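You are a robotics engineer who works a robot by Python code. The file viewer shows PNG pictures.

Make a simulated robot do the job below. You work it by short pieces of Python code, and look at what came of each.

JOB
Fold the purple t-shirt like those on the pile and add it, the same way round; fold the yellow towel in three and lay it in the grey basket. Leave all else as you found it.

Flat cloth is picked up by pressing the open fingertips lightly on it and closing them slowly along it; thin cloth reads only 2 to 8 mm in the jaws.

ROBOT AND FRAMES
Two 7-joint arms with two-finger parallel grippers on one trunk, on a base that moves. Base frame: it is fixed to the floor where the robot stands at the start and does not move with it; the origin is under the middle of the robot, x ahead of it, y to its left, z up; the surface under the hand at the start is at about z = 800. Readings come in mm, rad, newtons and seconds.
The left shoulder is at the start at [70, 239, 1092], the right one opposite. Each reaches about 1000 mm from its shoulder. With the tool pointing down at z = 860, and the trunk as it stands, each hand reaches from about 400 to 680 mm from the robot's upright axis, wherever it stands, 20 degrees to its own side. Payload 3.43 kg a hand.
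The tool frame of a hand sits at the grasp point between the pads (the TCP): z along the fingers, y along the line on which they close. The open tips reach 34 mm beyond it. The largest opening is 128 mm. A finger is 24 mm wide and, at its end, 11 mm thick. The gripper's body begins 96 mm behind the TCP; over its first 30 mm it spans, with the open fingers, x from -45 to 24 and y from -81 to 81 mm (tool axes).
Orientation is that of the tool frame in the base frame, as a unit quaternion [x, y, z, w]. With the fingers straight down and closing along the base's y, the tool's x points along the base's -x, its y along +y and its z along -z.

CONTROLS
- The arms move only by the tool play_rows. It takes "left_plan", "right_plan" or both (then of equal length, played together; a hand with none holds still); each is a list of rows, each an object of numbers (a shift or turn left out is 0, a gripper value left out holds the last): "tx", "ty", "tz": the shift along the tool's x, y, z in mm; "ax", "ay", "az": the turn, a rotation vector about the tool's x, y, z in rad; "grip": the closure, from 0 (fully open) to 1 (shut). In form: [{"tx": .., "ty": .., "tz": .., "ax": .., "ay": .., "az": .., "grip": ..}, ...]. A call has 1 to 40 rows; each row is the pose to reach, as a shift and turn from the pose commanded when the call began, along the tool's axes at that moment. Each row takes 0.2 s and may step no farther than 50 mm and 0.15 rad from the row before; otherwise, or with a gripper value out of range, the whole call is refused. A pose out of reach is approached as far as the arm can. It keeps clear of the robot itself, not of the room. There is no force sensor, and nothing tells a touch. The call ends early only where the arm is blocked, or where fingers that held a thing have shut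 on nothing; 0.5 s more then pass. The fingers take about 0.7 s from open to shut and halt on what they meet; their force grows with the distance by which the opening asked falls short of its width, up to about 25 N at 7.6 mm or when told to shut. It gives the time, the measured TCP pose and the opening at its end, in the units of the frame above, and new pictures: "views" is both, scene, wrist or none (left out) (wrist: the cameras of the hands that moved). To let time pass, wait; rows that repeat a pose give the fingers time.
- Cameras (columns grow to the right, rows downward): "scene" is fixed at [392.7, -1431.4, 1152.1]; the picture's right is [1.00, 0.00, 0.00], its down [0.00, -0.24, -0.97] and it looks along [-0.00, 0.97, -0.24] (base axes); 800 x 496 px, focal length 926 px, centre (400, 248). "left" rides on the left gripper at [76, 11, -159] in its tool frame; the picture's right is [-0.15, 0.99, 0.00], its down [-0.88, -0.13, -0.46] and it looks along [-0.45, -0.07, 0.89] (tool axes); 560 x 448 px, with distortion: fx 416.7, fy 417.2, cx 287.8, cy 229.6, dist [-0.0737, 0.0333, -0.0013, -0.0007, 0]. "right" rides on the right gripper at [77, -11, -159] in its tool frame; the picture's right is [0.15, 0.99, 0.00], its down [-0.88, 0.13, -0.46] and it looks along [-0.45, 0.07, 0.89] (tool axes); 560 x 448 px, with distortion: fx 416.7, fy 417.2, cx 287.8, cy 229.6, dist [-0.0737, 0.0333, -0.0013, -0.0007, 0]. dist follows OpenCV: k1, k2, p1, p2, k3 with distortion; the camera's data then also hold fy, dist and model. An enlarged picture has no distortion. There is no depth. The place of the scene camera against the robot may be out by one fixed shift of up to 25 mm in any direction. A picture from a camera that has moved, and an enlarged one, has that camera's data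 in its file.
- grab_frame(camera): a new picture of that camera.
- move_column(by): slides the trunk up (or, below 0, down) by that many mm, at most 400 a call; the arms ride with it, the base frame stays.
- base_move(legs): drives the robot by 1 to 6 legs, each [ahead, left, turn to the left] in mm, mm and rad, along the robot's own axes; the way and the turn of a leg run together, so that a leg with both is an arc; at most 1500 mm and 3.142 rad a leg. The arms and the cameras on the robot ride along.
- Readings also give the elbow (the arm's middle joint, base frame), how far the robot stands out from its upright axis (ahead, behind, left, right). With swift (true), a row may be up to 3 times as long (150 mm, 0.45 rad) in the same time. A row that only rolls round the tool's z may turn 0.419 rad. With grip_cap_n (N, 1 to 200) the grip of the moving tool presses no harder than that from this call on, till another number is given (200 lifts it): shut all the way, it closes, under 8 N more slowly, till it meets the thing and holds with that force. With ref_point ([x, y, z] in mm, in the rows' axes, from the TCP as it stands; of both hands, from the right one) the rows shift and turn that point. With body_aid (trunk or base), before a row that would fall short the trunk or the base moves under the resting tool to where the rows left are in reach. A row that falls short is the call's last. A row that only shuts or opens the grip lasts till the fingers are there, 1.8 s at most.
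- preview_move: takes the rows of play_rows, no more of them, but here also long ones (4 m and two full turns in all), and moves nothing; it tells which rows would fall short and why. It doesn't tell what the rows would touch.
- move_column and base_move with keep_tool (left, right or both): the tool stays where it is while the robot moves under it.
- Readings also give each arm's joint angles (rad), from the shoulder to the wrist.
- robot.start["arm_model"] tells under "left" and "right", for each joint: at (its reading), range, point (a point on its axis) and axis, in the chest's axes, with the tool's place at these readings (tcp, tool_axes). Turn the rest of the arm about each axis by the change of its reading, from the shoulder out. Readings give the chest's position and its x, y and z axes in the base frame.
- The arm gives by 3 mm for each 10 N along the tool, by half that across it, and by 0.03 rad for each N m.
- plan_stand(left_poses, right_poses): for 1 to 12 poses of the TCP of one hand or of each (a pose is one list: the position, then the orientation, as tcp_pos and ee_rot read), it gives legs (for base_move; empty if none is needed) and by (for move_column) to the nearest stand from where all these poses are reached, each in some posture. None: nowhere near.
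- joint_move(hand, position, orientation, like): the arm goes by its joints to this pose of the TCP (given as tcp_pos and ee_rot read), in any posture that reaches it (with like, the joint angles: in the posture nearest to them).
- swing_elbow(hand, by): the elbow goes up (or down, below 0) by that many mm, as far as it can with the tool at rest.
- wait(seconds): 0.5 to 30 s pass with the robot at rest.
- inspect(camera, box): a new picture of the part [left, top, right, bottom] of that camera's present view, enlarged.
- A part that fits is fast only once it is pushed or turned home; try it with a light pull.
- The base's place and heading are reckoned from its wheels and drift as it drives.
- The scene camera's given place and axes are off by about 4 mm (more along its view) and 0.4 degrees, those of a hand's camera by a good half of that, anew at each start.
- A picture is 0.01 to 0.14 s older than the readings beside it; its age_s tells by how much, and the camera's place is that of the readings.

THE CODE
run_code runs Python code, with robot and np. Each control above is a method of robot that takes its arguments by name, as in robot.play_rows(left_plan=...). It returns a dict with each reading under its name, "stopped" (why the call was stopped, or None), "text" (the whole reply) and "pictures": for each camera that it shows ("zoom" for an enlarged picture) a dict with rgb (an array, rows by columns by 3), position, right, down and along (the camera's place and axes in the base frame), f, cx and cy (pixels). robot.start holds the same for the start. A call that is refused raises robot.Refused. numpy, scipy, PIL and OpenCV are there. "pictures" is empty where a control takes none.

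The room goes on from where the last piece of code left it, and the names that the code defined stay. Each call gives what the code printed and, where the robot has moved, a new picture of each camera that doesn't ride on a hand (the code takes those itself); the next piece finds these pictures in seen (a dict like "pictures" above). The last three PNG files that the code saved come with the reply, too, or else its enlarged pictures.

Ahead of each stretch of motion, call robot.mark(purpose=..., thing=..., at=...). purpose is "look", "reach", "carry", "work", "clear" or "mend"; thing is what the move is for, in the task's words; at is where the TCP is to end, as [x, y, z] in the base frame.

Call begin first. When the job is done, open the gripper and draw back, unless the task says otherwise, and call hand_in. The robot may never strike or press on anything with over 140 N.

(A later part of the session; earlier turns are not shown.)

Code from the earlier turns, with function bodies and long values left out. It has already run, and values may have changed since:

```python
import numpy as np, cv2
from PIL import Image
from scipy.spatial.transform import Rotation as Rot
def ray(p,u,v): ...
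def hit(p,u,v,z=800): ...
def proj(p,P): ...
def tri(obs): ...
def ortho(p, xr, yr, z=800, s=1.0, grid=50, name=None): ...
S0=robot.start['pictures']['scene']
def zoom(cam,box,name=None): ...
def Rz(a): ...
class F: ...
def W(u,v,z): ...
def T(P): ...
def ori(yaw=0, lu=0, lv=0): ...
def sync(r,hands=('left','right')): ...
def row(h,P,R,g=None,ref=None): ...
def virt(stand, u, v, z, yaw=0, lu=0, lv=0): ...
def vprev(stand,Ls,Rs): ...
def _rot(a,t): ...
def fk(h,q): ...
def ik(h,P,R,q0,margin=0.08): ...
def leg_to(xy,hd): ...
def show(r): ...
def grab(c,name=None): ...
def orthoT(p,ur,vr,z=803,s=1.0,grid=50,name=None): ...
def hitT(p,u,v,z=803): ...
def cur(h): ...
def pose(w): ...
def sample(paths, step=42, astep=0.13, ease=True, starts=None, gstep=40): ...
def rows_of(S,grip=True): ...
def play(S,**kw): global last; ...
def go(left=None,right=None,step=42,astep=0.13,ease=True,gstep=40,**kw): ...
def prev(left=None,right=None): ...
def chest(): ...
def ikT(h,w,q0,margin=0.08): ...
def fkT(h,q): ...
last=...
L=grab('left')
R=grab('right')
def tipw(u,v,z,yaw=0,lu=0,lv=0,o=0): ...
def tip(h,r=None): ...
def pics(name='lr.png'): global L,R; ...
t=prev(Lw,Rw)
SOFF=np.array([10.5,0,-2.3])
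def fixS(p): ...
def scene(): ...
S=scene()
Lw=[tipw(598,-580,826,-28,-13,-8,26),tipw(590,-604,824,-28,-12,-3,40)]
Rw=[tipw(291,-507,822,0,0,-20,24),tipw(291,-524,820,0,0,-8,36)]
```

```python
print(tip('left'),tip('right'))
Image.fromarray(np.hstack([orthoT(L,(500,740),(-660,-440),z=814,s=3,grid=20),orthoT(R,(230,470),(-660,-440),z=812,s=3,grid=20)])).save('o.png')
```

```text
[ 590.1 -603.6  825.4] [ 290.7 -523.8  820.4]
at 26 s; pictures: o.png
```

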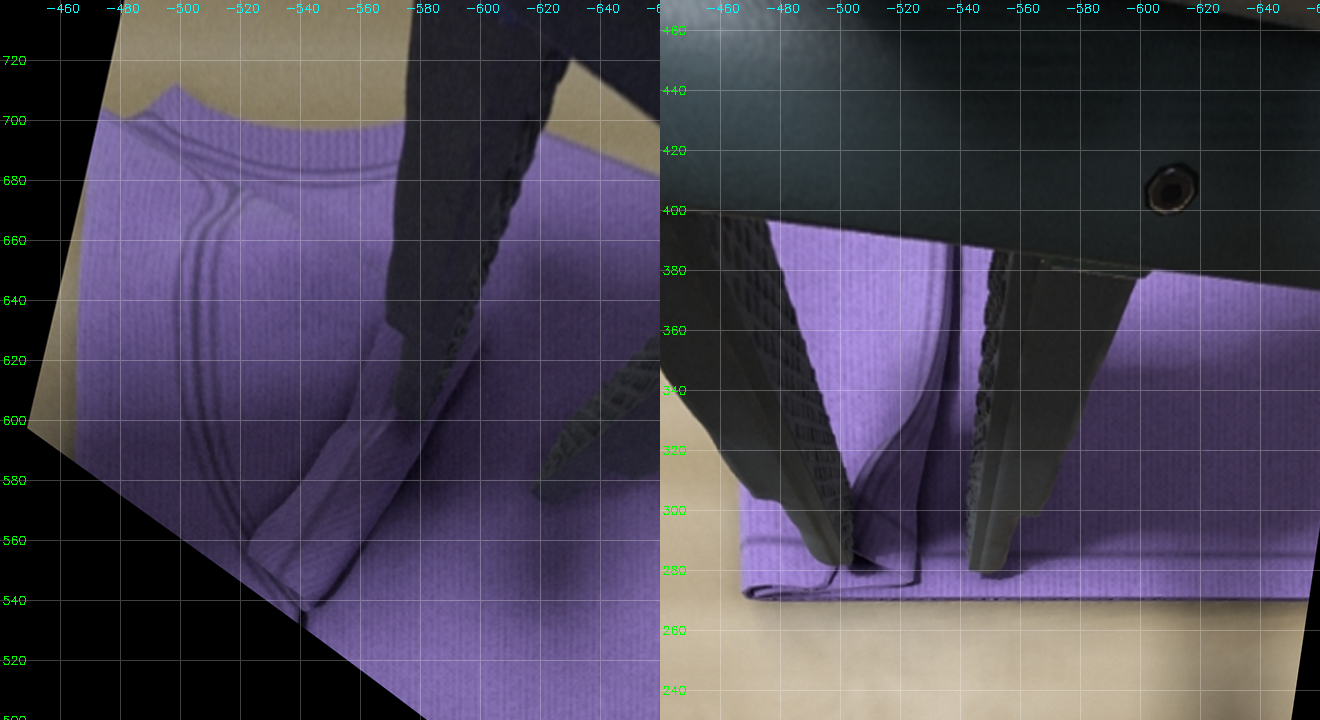

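```python
nn=np.array([-0.57,-0.82]); c0=np.array([577,-572.])
Lw=[tipw(*c0,824,-35,-4,5,38),tipw(*c0,811,-35,-3,5,38),tipw(*(c0+nn*30),810,-35,-3,5,38),tipw(*(c0+nn*62),810,-35,-3,5,38)]
Rw=[tipw(293,-524,818,0,0,-3,36),tipw(294,-528,812,0,0,0,36),tipw(294,-548,810,0,0,0,36),tipw(294,-572,810,0,0,0,36)]
t=prev(Lw,Rw)
if 'every row' in t:
    go(Lw,Rw,step=12)
    print(tip('left'),tip('right'))
    pics()
    z=zoom('scene',[150,330,400,450],'z1.png')
    z=zoom('scene',[390,340,640,470],'z2.png')
```

```text
PREVIEW: every row is in reach
t 28.5 stopped None
left T [ 539.9 -618.8  845.1] err [0.1 1.1 1.3] aerr 0.3 open 38.1 q [ 1.43  0.06 -1.62  1.36 -1.73  1.38 -2.44] elb [ 405. -282. 1116.]
right T [ 294.3 -571.5  843.9] err [ 0.3  0.5 -0.1] aerr 0.2 open 34.3 q [ 1.44  0.41 -1.75  2.33 -1.82  1.49 -1.2 ] elb [ 380. -894. 1119.]
base [ -91.5 -515.     0. ] 0.17 chest z 1176.5 out [680.0, 300.0, 310.0, 450.0]
[ 541.8 -621.8  811.3] [ 294.3 -571.6  809.9]
at 29 s; pictures: scene, lr.png, z1.png, z2.png
```

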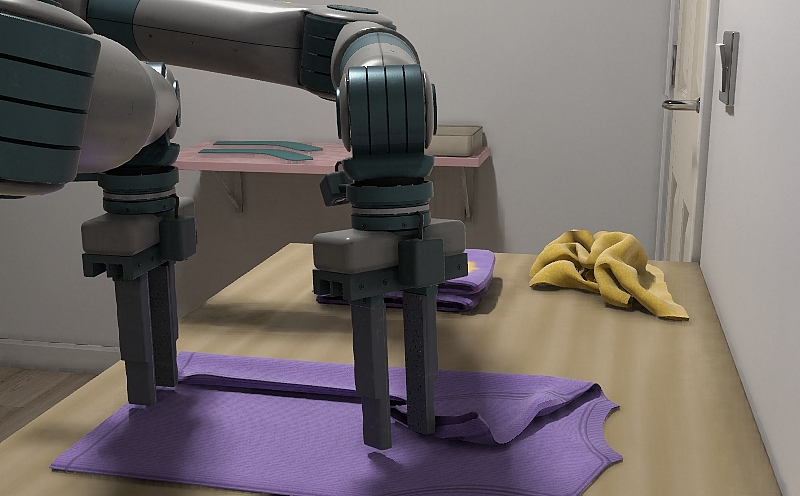

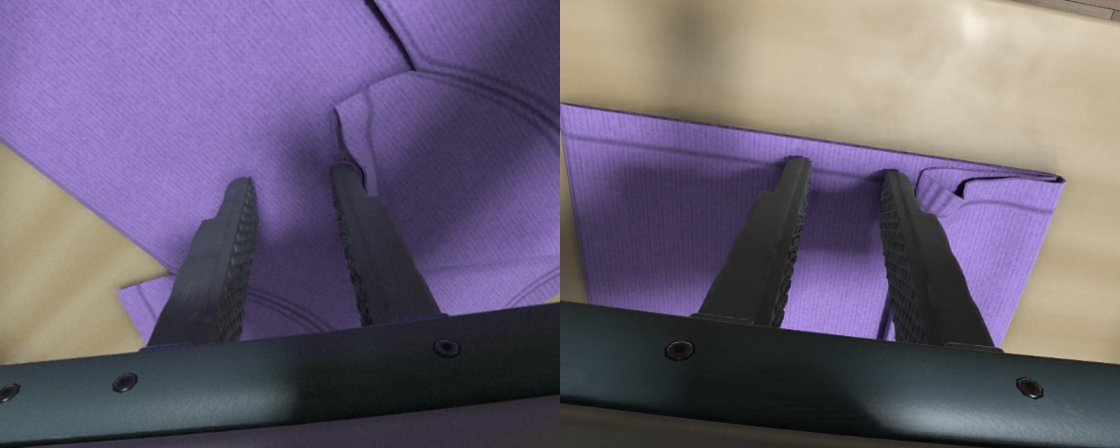

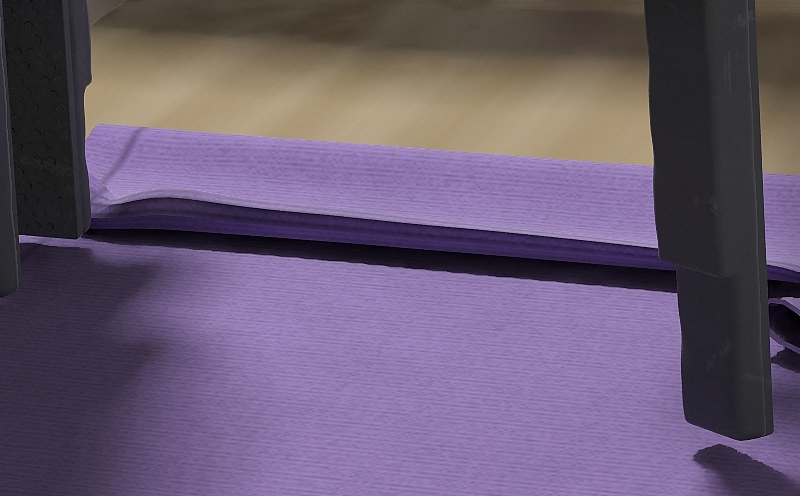

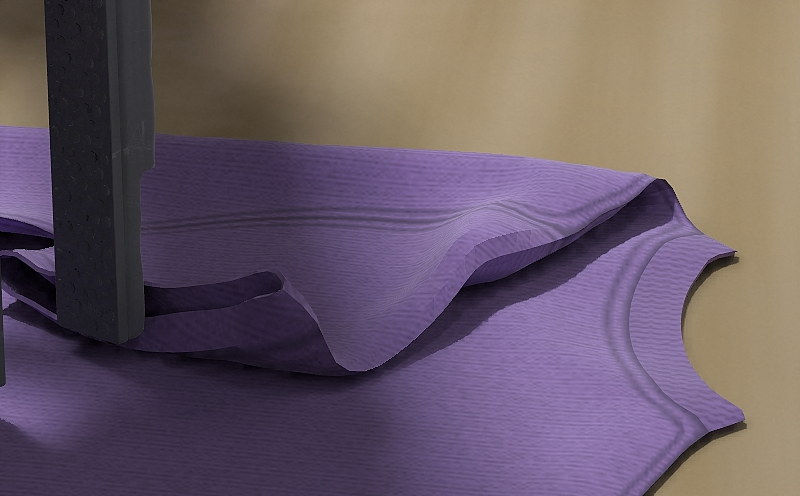

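```python
print(hitT(R,565-560,104,803))
Lw=[[535,-610,900,-30,0,0,36],[490,-590,935,-15,0,0,34],[370,-620,935,0,0,0,32],[286,-690,890,0,0,0,32]]
Rw=[[300,-600,900,0,0,0,36],[350,-780,945,-10,0,0,36],[490,-800,945,-25,0,0,36],[590,-768,900,-31.6,0,0,36]]
t=prev(Lw,Rw)
if 'every row' in t:
    robot.mark(purpose='reach',thing='purple t-shirt, right sleeve and hem corner',at=[float(a) for a in W(590,-768,834)])
    go(Lw,Rw,step=40)
    pics()
    Image.fromarray(np.hstack([orthoT(L,(230,450),(-780,-560),z=803,s=3,grid=20),orthoT(R,(500,720),(-860,-640),z=803,s=3,grid=20)])).save('o.png')
    z=zoom('scene',[380,340,640,470],'z2.png')
```

```text
[ 272.31693957 -711.73931851  803.        ]
PREVIEW: every row is in reach
t 32.1 stopped None
left T [ 285.3 -689.4  891.1] err [-0.7  0.6  1.1] aerr 0.2 open 32.2 q [ 1.49 -0.15 -1.63  1.87 -1.67  1.55 -1.12] elb [ 396. -371. 1141.]
right T [ 590.2 -768.1  899.9] err [ 0.2 -0.1 -0.1] aerr 0.4 open 34.3 q [ 1.55  0.66 -1.65  1.49 -1.58  1.48 -1.77] elb [ 336. -992. 1170.]
base [ -91.6 -515.     0. ] 0.17 chest z 1177.6 out [740.0, 300.0, 300.0, 560.0]
at 32 s; pictures: scene, lr.png, o.png, z2.png
```

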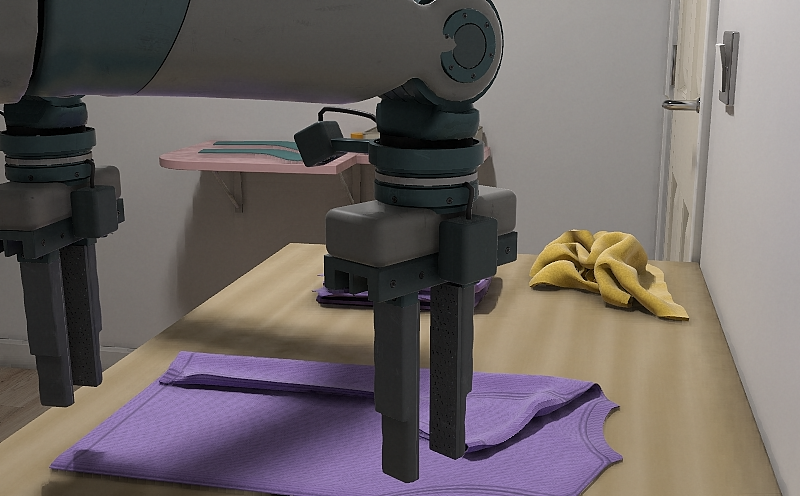

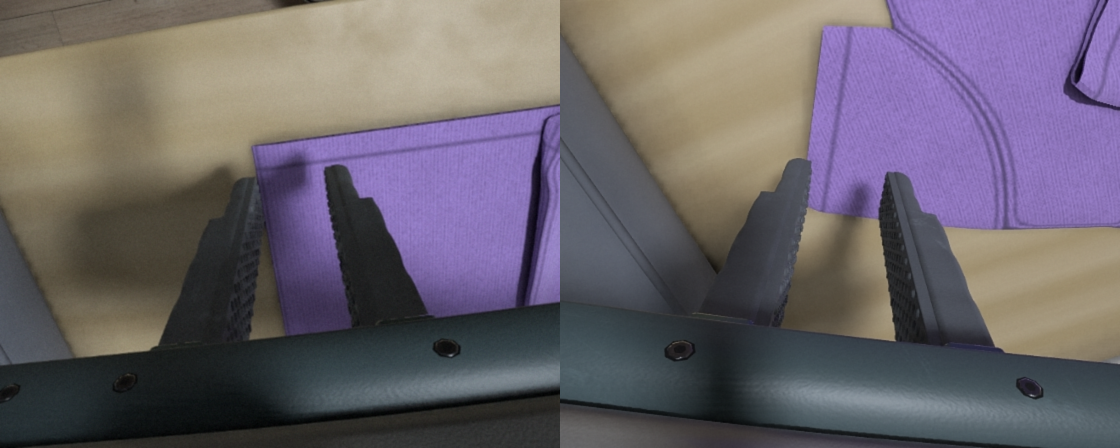

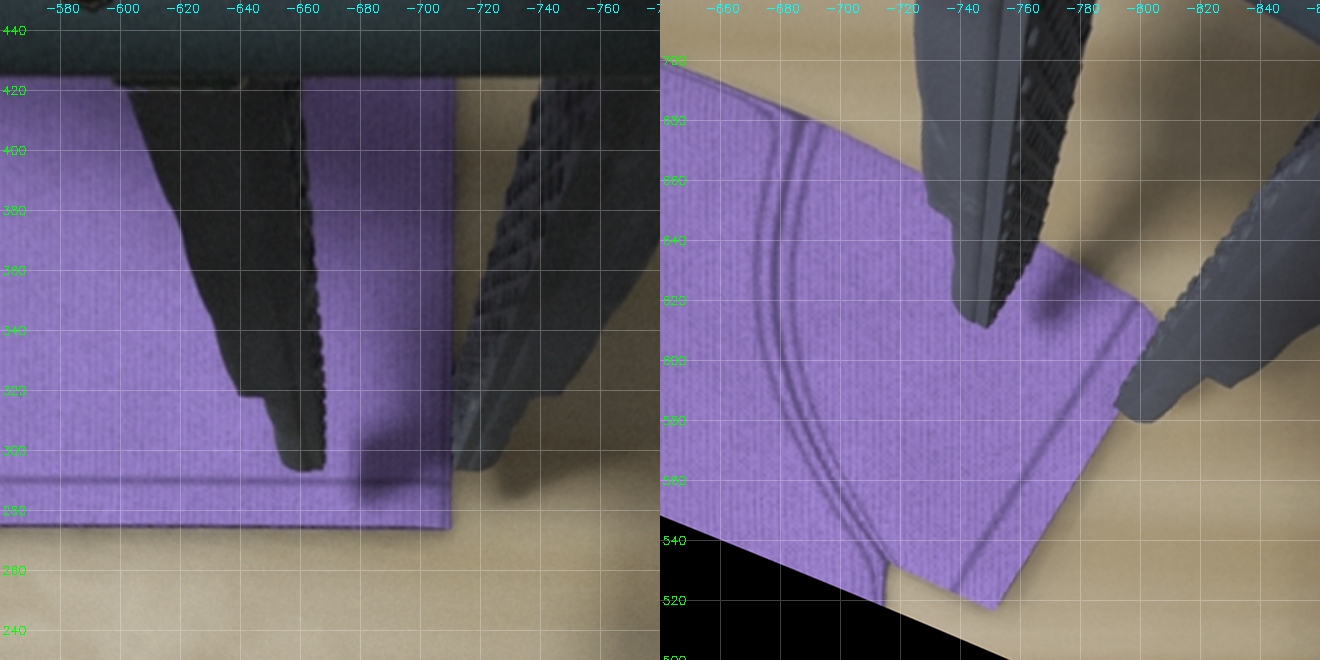

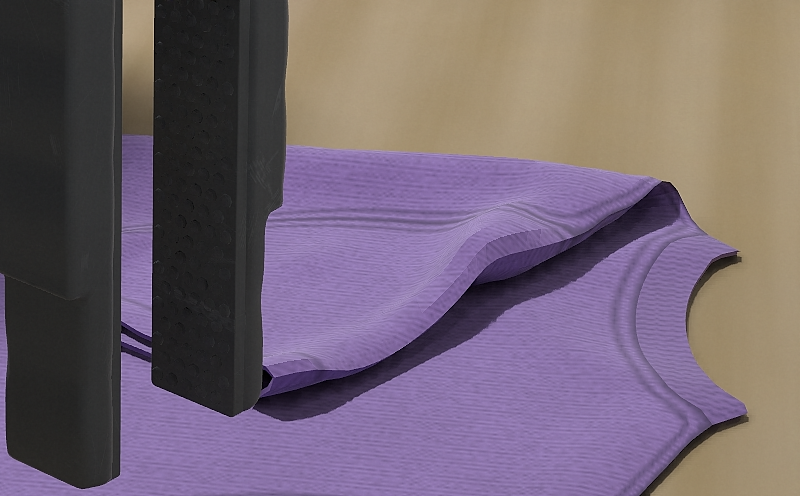

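```python
d=np.array([0.857,-0.516]); n=np.array([0.516,0.857])
gS=np.array([517,-752])+d*69+n*25
gH=np.array([290,-689.5])
go([[*gH,850,0,0,0,32],[*gH,833,0,0,0,32]],[[*gS,850,-31,0,0,34],[*gS,834,-31,0,0,34]],step=16)
gS2=gS+n*13; gH2=gH+np.array([0,12.])
go([[*gH2,833.2,0,0,0,0]],[[*gS2,834.4,-31,0,0,0]],gstep=6,ease=False)
pics()
```

```text
t 33.7 stopped None
left T [ 289.7 -688.8  836.4] err [-0.3  0.7  3.4] aerr 0.3 open 32.2 q [ 1.41 -0.14 -1.72  1.83 -1.76  1.49 -1.15] elb [ 393. -368. 1107.]
right T [ 589.  -765.5  837. ] err [-0.   0.6  3. ] aerr 0.3 open 34.3 q [ 1.46  0.64 -1.67  1.46 -1.64  1.4  -1.77] elb [ 338. -986. 1137.]
base [ -91.5 -515.     0. ] 0.17 chest z 1178.0 out [740.0, 300.0, 310.0, 550.0]
t 35.5 stopped None
left T [ 289.3 -677.3  836.6] err [-0.7  0.2  3.4] aerr 0.3 open 5.2 q [ 1.41 -0.12 -1.72  1.86 -1.77  1.49 -1.14] elb [ 395. -357. 1107.]
right T [ 595.9 -756.   837. ] err [ 0.2 -1.   2.6] aerr 0.3 open 5.9 q [ 1.46  0.61 -1.67  1.43 -1.64  1.4  -1.78] elb [ 344. -975. 1135.]
base [ -91.6 -515.     0. ] 0.17 chest z 1177.7 out [740.0, 300.0, 300.0, 540.0]
at 36 s; pictures: scene, lr.png
```

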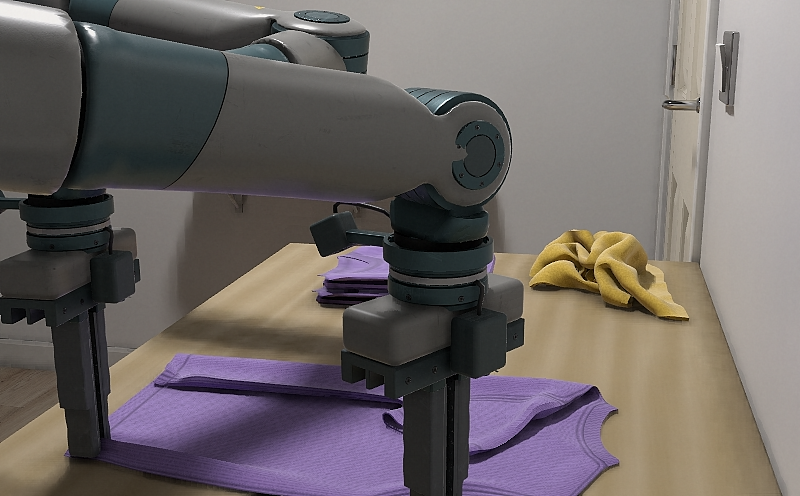

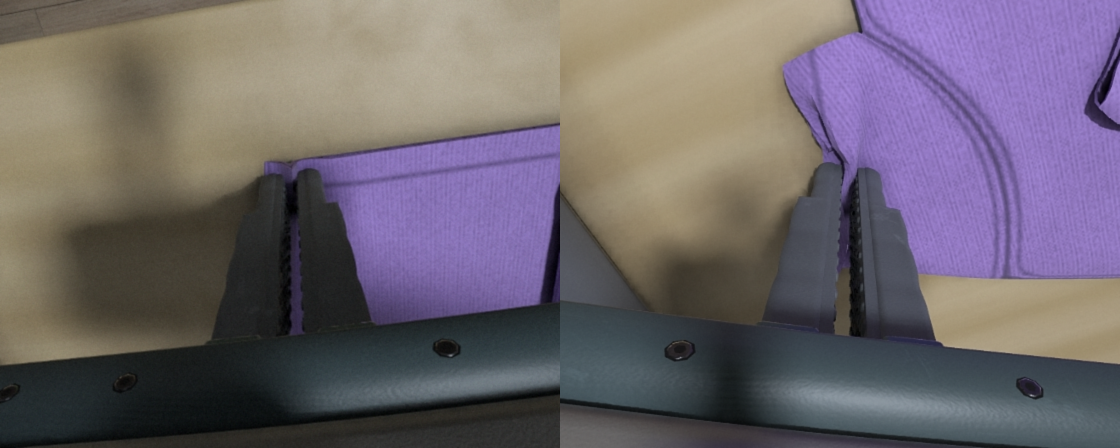

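```python
Rw=[tipw(596,-738,860,-24,-3,0),tipw(596,-648,918,0,-8,5),tipw(596,-558,882,20,-12,12),tipw(596,-528,830,28,-12,15)]
Lw=[tipw(290,-671,832,0,0,3),tipw(290,-643,862,0,0,14),tipw(290,-614,848,0,0,25),tipw(290,-607,821,0,0,30)]
t=prev(Lw,Rw)
if 'every row' in t:
    robot.mark(purpose='work',thing='purple t-shirt, fold the right side in',at=[float(a) for a in W(*Rw[-1][:3])])
    go(Lw,Rw,step=24)
    pics()
    S=scene()
    Image.fromarray(np.hstack([orthoT(L,(230,780),(-750,-350),z=808,s=1.4),orthoT(R,(230,780),(-750,-350),z=808,s=1.4),orthoT(S,(230,780),(-750,-350),z=808,s=1.4)])).save('o.png')
    z=zoom('scene',[380,330,640,470],'z2.png')
```

```text
PREVIEW: every row is in reach
t 40.1 stopped None
left T [ 289.3 -588.8  850.7] err [-0.7  1.2  0.3] aerr 0.2 open 5.2 q [ 1.24  0.39 -1.61  2.3  -2.1   1.16 -1.2 ] elb [ 366. -143. 1040.]
right T [ 589.2 -519.7  861.8] err [ 0.2 -0.4 -0.3] aerr 0.4 open 3.5 q [ 1.57  0.09 -1.82  1.37 -1.8   1.52 -2.31] elb [ 408. -763. 1167.]
base [ -91.5 -515.     0. ] 0.17 chest z 1173.7 out [710.0, 300.0, 440.0, 320.0]
at 41 s; pictures: scene, lr.png, o.png, z2.png
```

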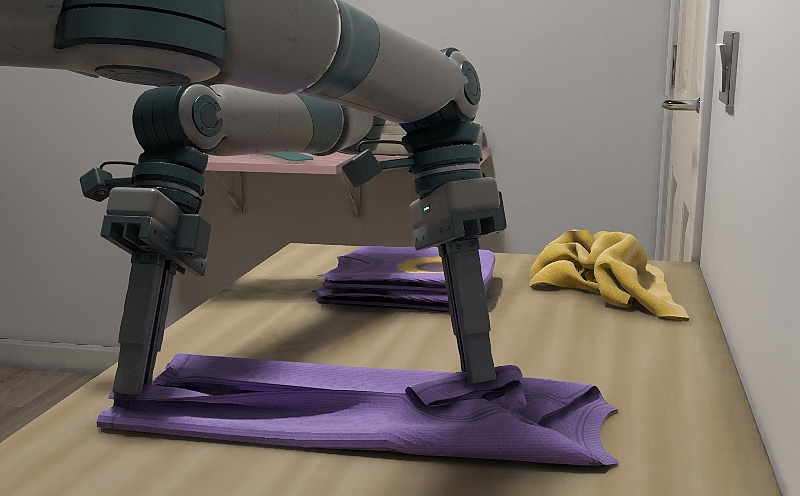

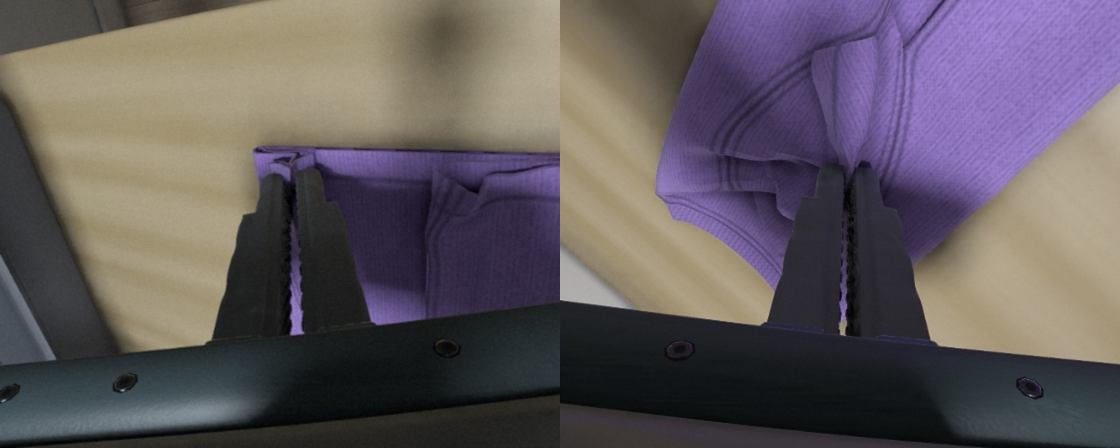

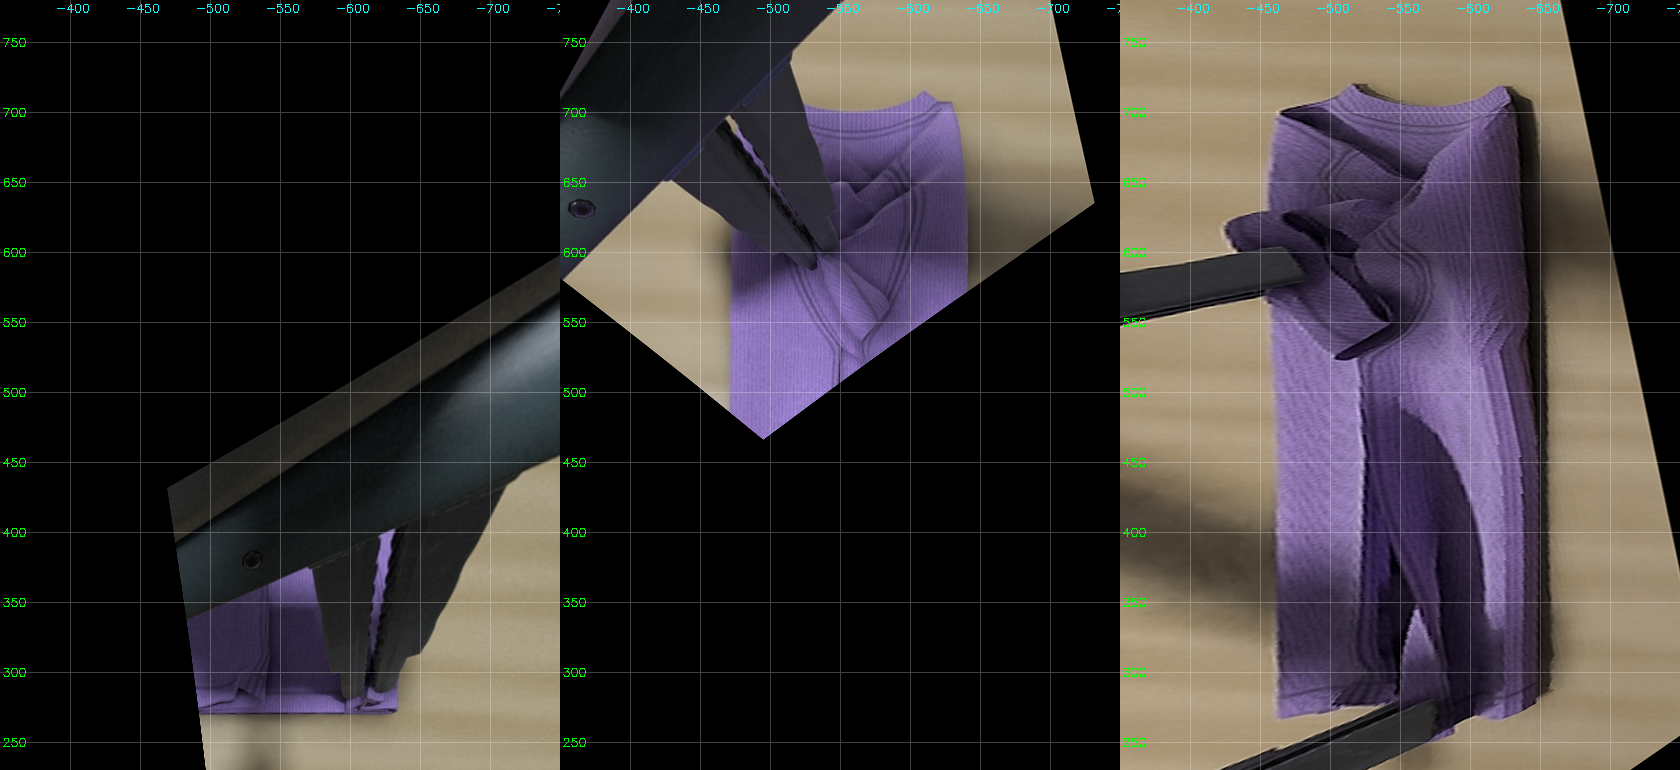

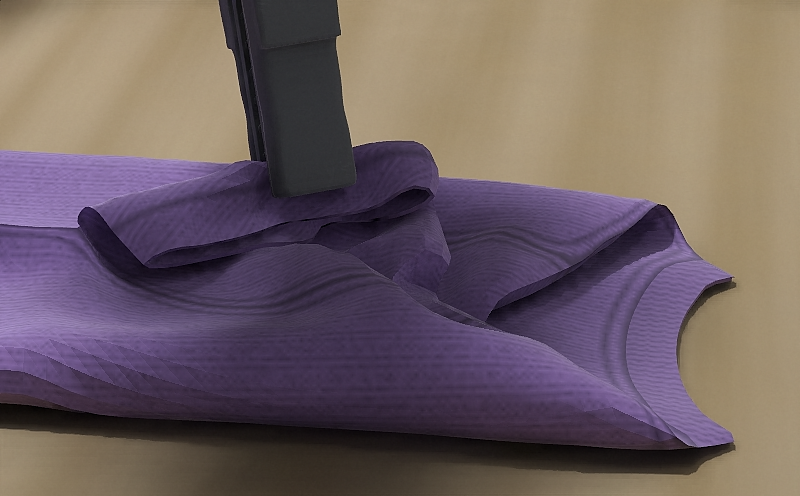

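```python
nn=np.array([-0.5,0.866]); c0=np.array([594,-530.])
Rw=[tipw(*(c0+nn*2),826,30,-6,5,18),tipw(*(c0+nn*8),817,30,2,-5,28),tipw(*(c0+nn*35),815,30,2,-6,28),tipw(*(c0+nn*68),815,30,2,-6,28)]
Lw=[tipw(291,-606,818,0,0,15,18),tipw(292,-602,812.5,0,0,-2,28),tipw(292,-580,812,0,0,-12,28),tipw(292,-552,813,0,0,-14,28)]
t=prev(Lw,Rw)
if 'every row' in t:
    go(Lw,Rw,step=12,gstep=10)
    print(tip('left'),tip('right'))
    pics()
    z=zoom('scene',[80,330,330,450],'z1.png')
    z=zoom('scene',[380,330,640,470],'z2.png')
```

```text
PREVIEW: every row is in reach
t 44.0 stopped None
left T [ 291.9 -560.   846.5] err [-0.1  0.2  0.5] aerr 0.2 open 28.3 q [ 1.47  0.01 -1.75  2.02 -1.64  1.67 -1.11] elb [ 405. -303. 1123.]
right T [ 560.9 -475.2  849. ] err [-0.2 -0.6  0.2] aerr 0.1 open 27.6 q [ 1.47  0.17 -1.64  1.33 -1.58  1.37 -2.51] elb [ 403. -794. 1127.]
base [ -91.6 -515.     0. ] 0.17 chest z 1173.7 out [710.0, 300.0, 300.0, 350.0]
[ 291.9 -551.9  813.5] [ 559.8 -471.7  815.2]
at 45 s; pictures: scene, lr.png, z1.png, z2.png
```

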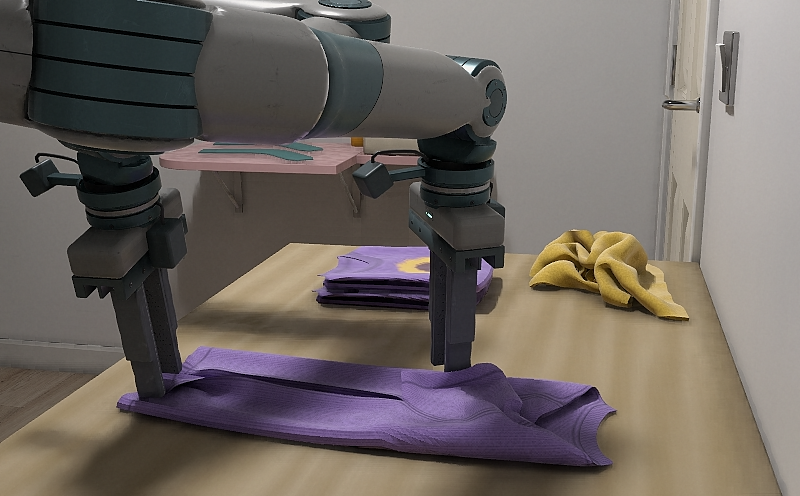

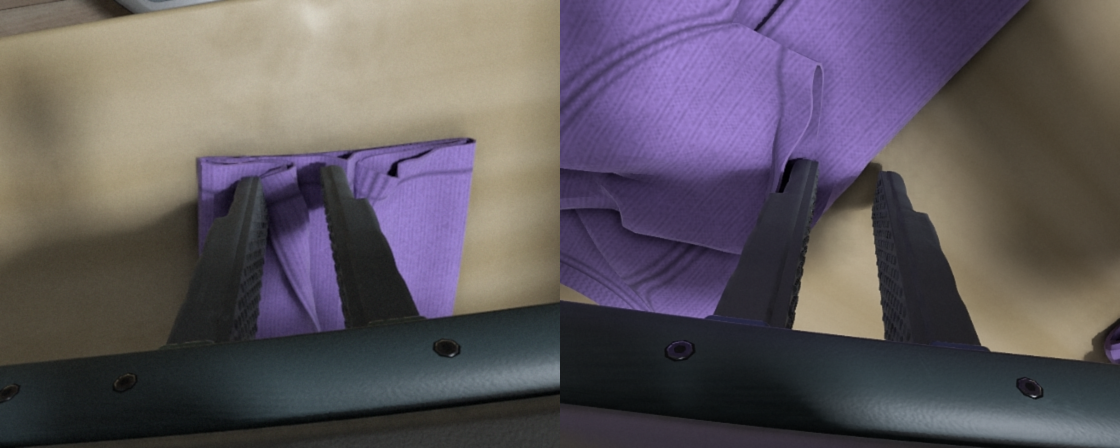

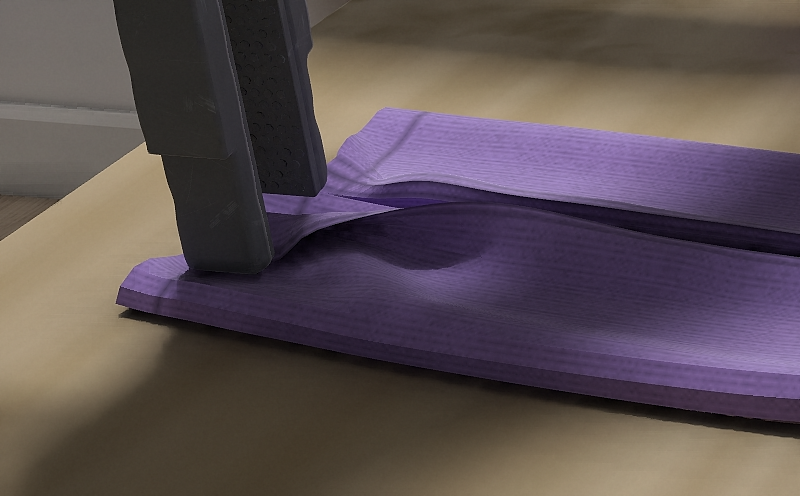

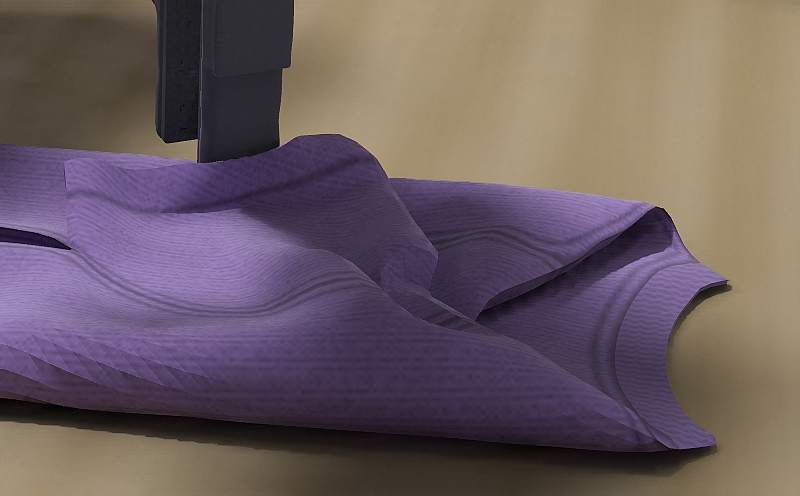

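```python
S=scene()
Image.fromarray(np.hstack([orthoT(L,(230,480),(-680,-400),z=806,s=2.4,grid=20),orthoT(R,(450,700),(-680,-400),z=810,s=2.4,grid=20)])).save('o.png')
orthoT(S,(230,780),(-750,-350),z=806,s=1.4,name='o2.png');
z=zoom('left',[170,110,490,340],'z1.png')
```

```text
at 45 s; pictures: o.png, o2.png, z1.png
```

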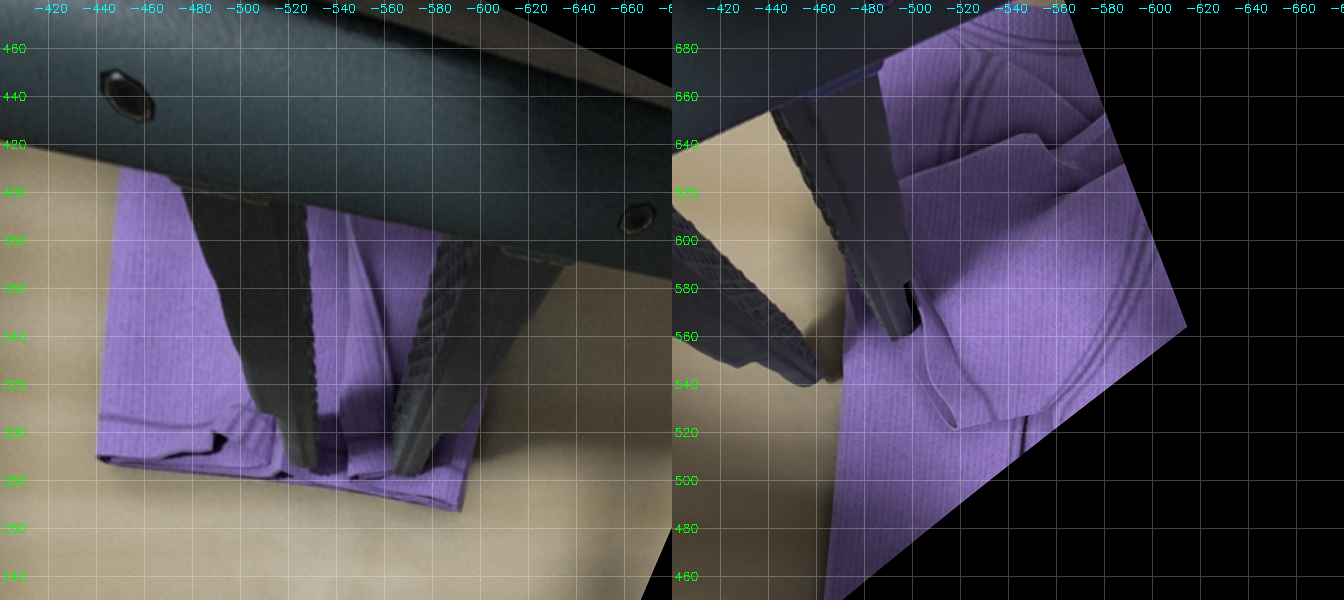

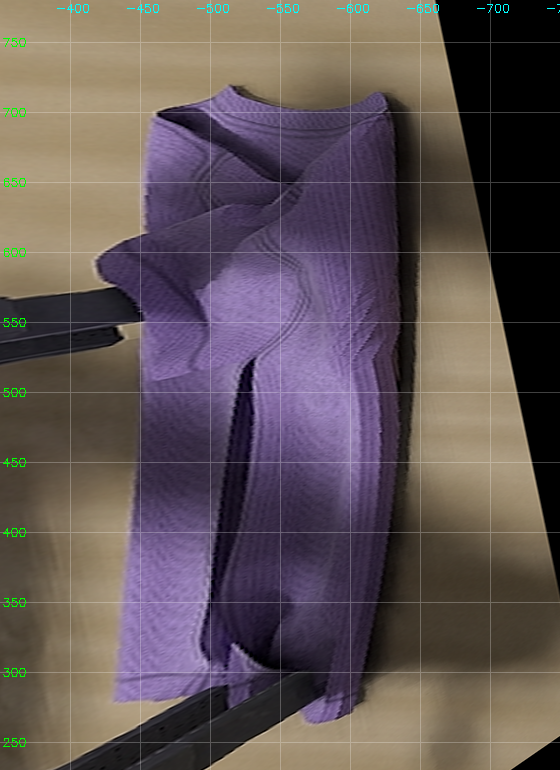

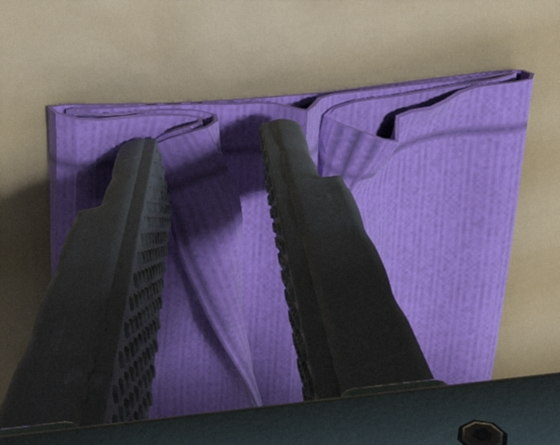

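```python
robot.mark(purpose='mend',thing='purple t-shirt, slide the hem end straight',at=[float(a) for a in W(294,-600,846)])
Lw=[tipw(292,-556,812,0,0,-14,28),tipw(293,-575,812,0,0,-14,28),tipw(294,-594,812,0,0,-14,28)]
Rw=[tipw(554,-463,818,30,2,-6,28),tipw(550,-452,835,28,2,-4,28),tipw(552,-450,860,25,0,0,28)]
go(Lw,Rw,step=12)
pics()
S=scene()
Image.fromarray(np.hstack([orthoT(L,(230,480),(-680,-400),z=806,s=2.4,grid=20),orthoT(R,(450,700),(-680,-400),z=810,s=2.4,grid=20)])).save('o.png')
z=zoom('left',[170,110,490,340],'z1.png')
```

```text
t 46.1 stopped None
left T [ 293.4 -601.8  846. ] err [-0.6  0.4  1. ] aerr 0.1 open 28.0 q [ 1.46 -0.08 -1.74  1.91 -1.63  1.68 -1.13] elb [ 400. -342. 1121.]
right T [ 551.6 -450.9  893.8] err [-0.4 -0.9 -0.2] aerr 0.4 open 27.6 q [ 1.55  0.09 -1.66  1.33 -1.57  1.48 -2.34] elb [ 408. -759. 1163.]
base [ -91.5 -515.     0. ] 0.17 chest z 1173.7 out [690.0, 300.0, 300.0, 310.0]
at 46 s; pictures: scene, lr.png, o.png, z1.png
```

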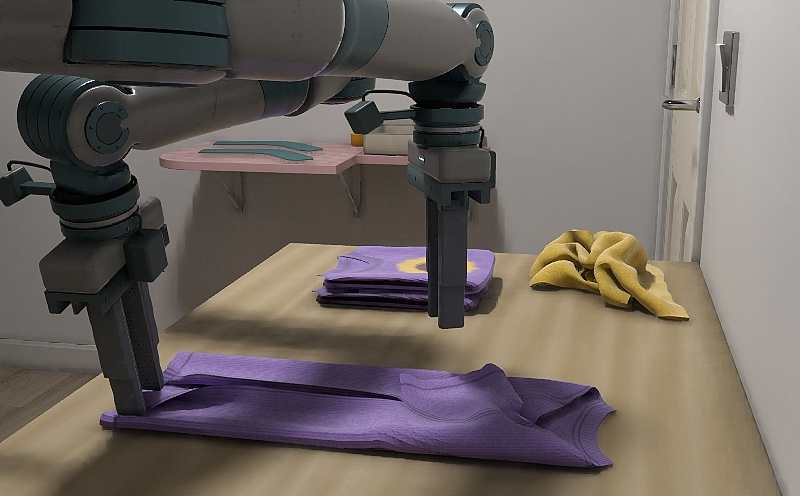

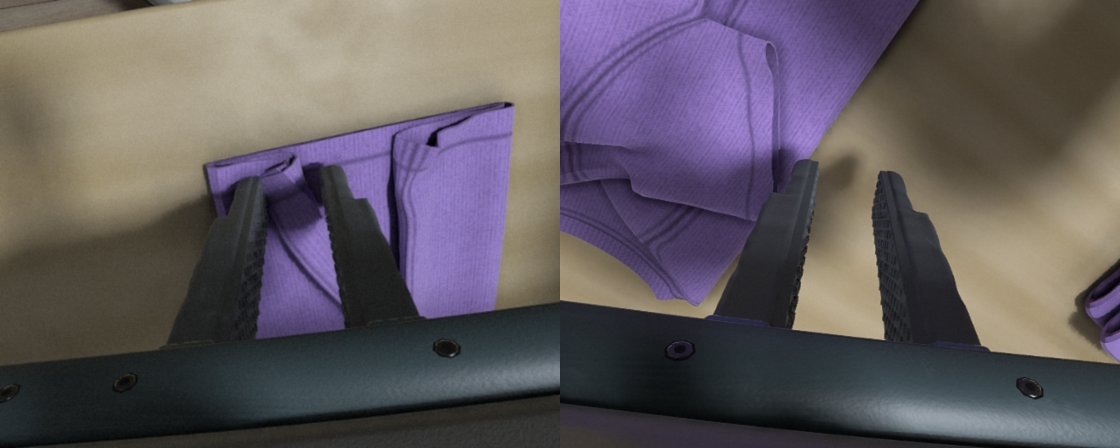

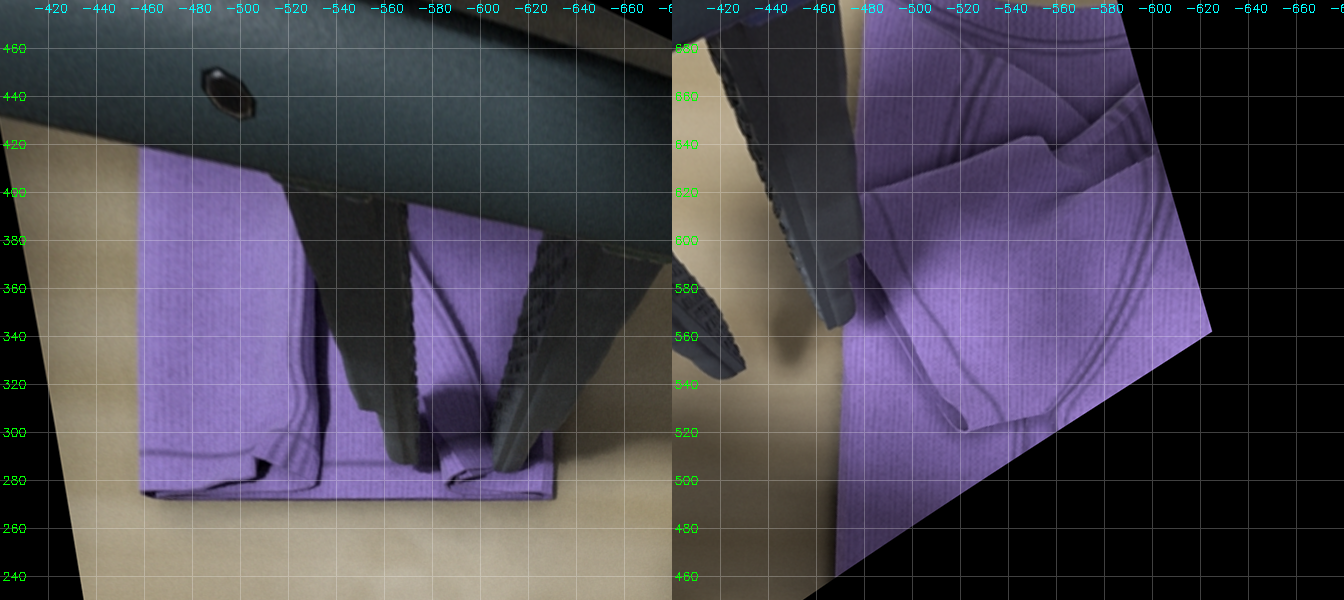

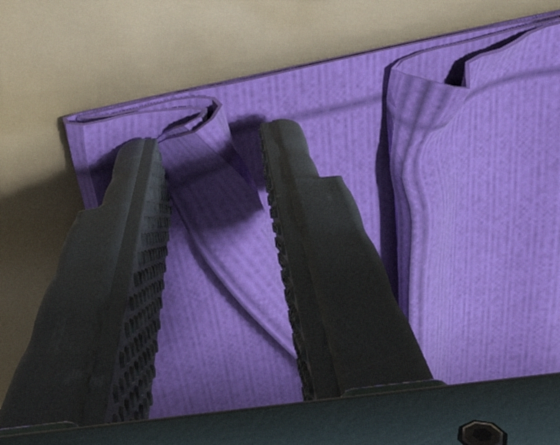

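```python
Lw=[tipw(295,-596,816,0,0,-14,28),tipw(297,-575,816,0,0,-14,28),tipw(298,-548,817,0,0,-14,28),tipw(300,-540,845,0,0,-8,28)]
go(Lw,None,step=12)
pics()
z=zoom('left',[120,90,490,340],'z1.png')
z=zoom('scene',[380,330,640,470],'z2.png')
```

```text
t 48.4 stopped None
left T [ 299.5 -544.1  878.6] err [-0.5  0.7 -0.1] aerr 0.3 open 28.0 q [ 1.51  0.11 -1.69  2.12 -1.64  1.62 -1.13] elb [ 408. -259. 1144.]
right T [ 551.7 -450.8  893.6] err [-0.3 -0.8 -0.4] aerr 0.4 open 27.6 q [ 1.55  0.09 -1.66  1.33 -1.57  1.47 -2.34] elb [ 408. -759. 1164.]
base [ -91.6 -515.     0. ] 0.17 chest z 1175.5 out [690.0, 300.0, 330.0, 310.0]
at 48 s; pictures: scene, lr.png, z1.png, z2.png
```

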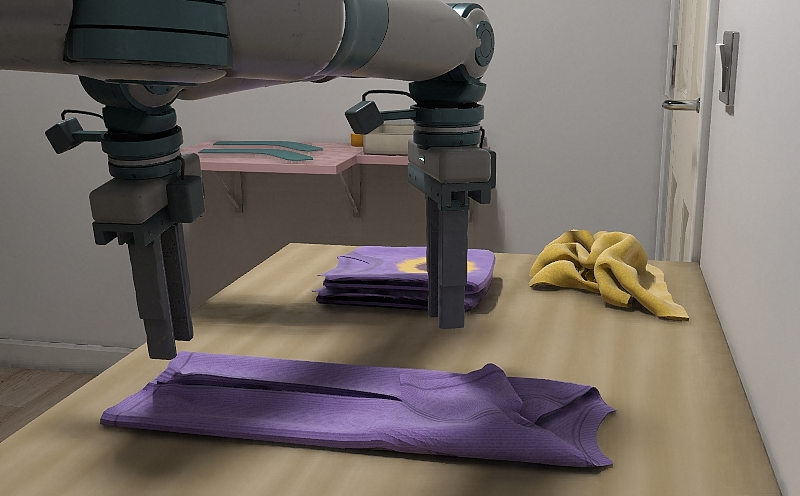

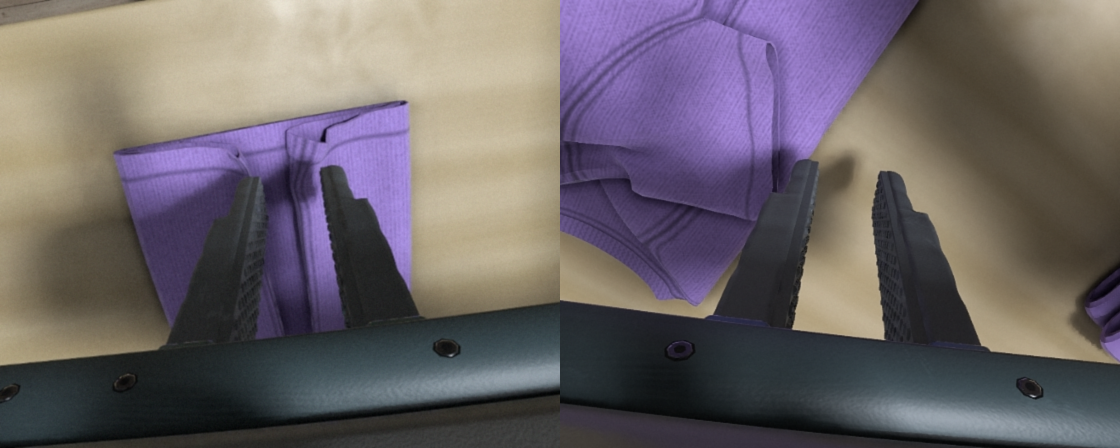

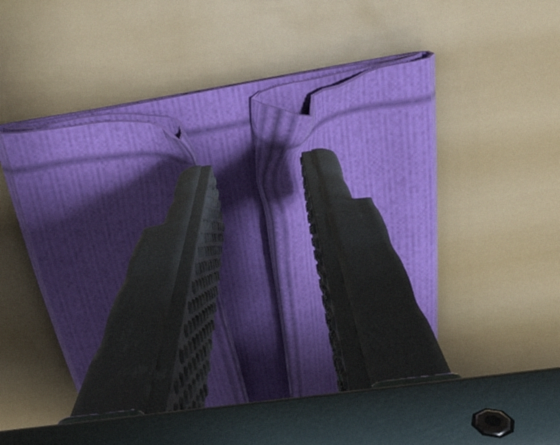

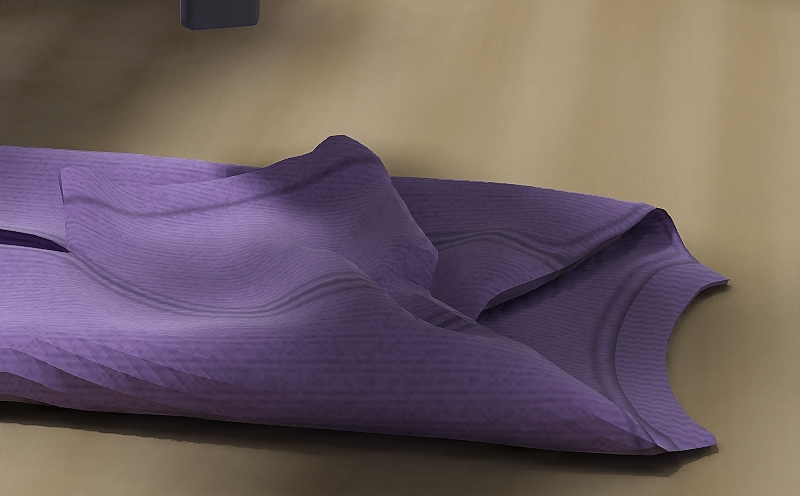

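```python
Lw=[tipw(330,-470,900,25,0,5,32),tipw(520,-440,910,65,0,15,36),tipw(686,-490,860,90,0,18,36)]
Rw=[tipw(570,-560,900,-10,0,-5,32),tipw(630,-650,900,-60,0,-15,36),tipw(686,-622,860,-90,0,-18,36)]
def arc(v,yaw,lv):
    return [tipw(686,v,803,yaw,0,lv,0),tipw(640,v,870,yaw,0,lv,0),tipw(488,v,970,yaw,0,lv,0),tipw(370,v,920,yaw,-5,lv,0),tipw(304,v,828,yaw,-5,lv,0),tipw(260,v,820,yaw,10,lv,30)]
prev(Lw+arc(-488,90,18),Rw+arc(-618,-90,-18))
prev(Lw+arc(-488,90,12),Rw+arc(-618,-90,-12))
prev(Lw+arc(-488,90,5),Rw+arc(-618,-90,-5))
```

```text
PREVIEW: every row is in reach
PREVIEW: every row is in reach
PREVIEW: every row is in reach
at 48 s; pictures: scene
```

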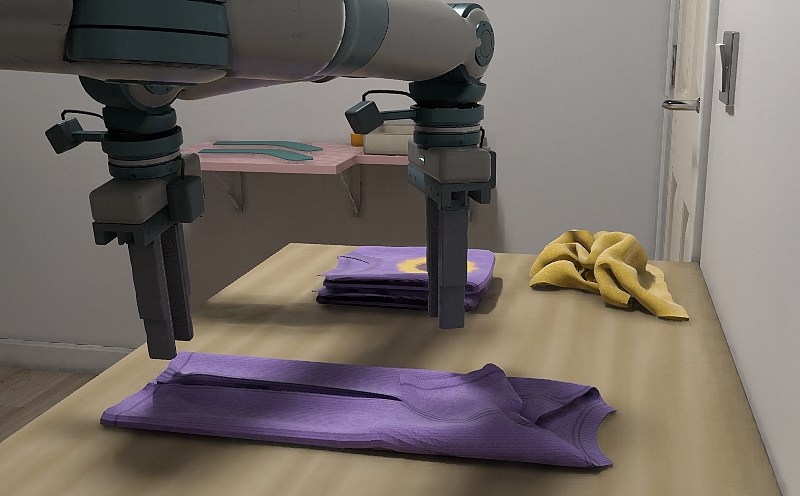

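```python
Lw=[tipw(330,-470,890,25,0,5,32),tipw(520,-440,900,65,0,15,36),tipw(686,-488,855,90,0,17,36)]
Rw=[tipw(575,-560,895,-10,0,-5,32),tipw(640,-640,890,-60,0,-15,36),tipw(686,-622,855,-90,0,-17,36)]
robot.mark(purpose='reach',thing='purple t-shirt, shoulder corners',at=[float(a) for a in W(686,-630,838)])
go(Lw,Rw,step=40)
pics()
Image.fromarray(np.hstack([orthoT(L,(580,780),(-660,-420),z=805,s=3,grid=20),orthoT(R,(580,780),(-700,-460),z=805,s=3,grid=20)])).save('o.png')
```

```text
t 53.4 stopped None
left T [ 686.  -477.8  888.9] err [0.  0.2 1.4] aerr 0.1 open 37.1 q [ 1.43  0.22 -1.43  0.92 -1.52  1.38 -0.89] elb [ 402. -216. 1123.]
right T [ 686.  -631.9  887.6] err [0.  0.1 0.1] aerr 0.1 open 36.8 q [ 1.48  0.35 -1.56  0.98 -1.39  1.34 -0.98] elb [ 390. -872. 1140.]
base [ -91.6 -515.     0. ] 0.17 chest z 1176.2 out [840.0, 300.0, 380.0, 430.0]
at 53 s; pictures: scene, lr.png, o.png
```

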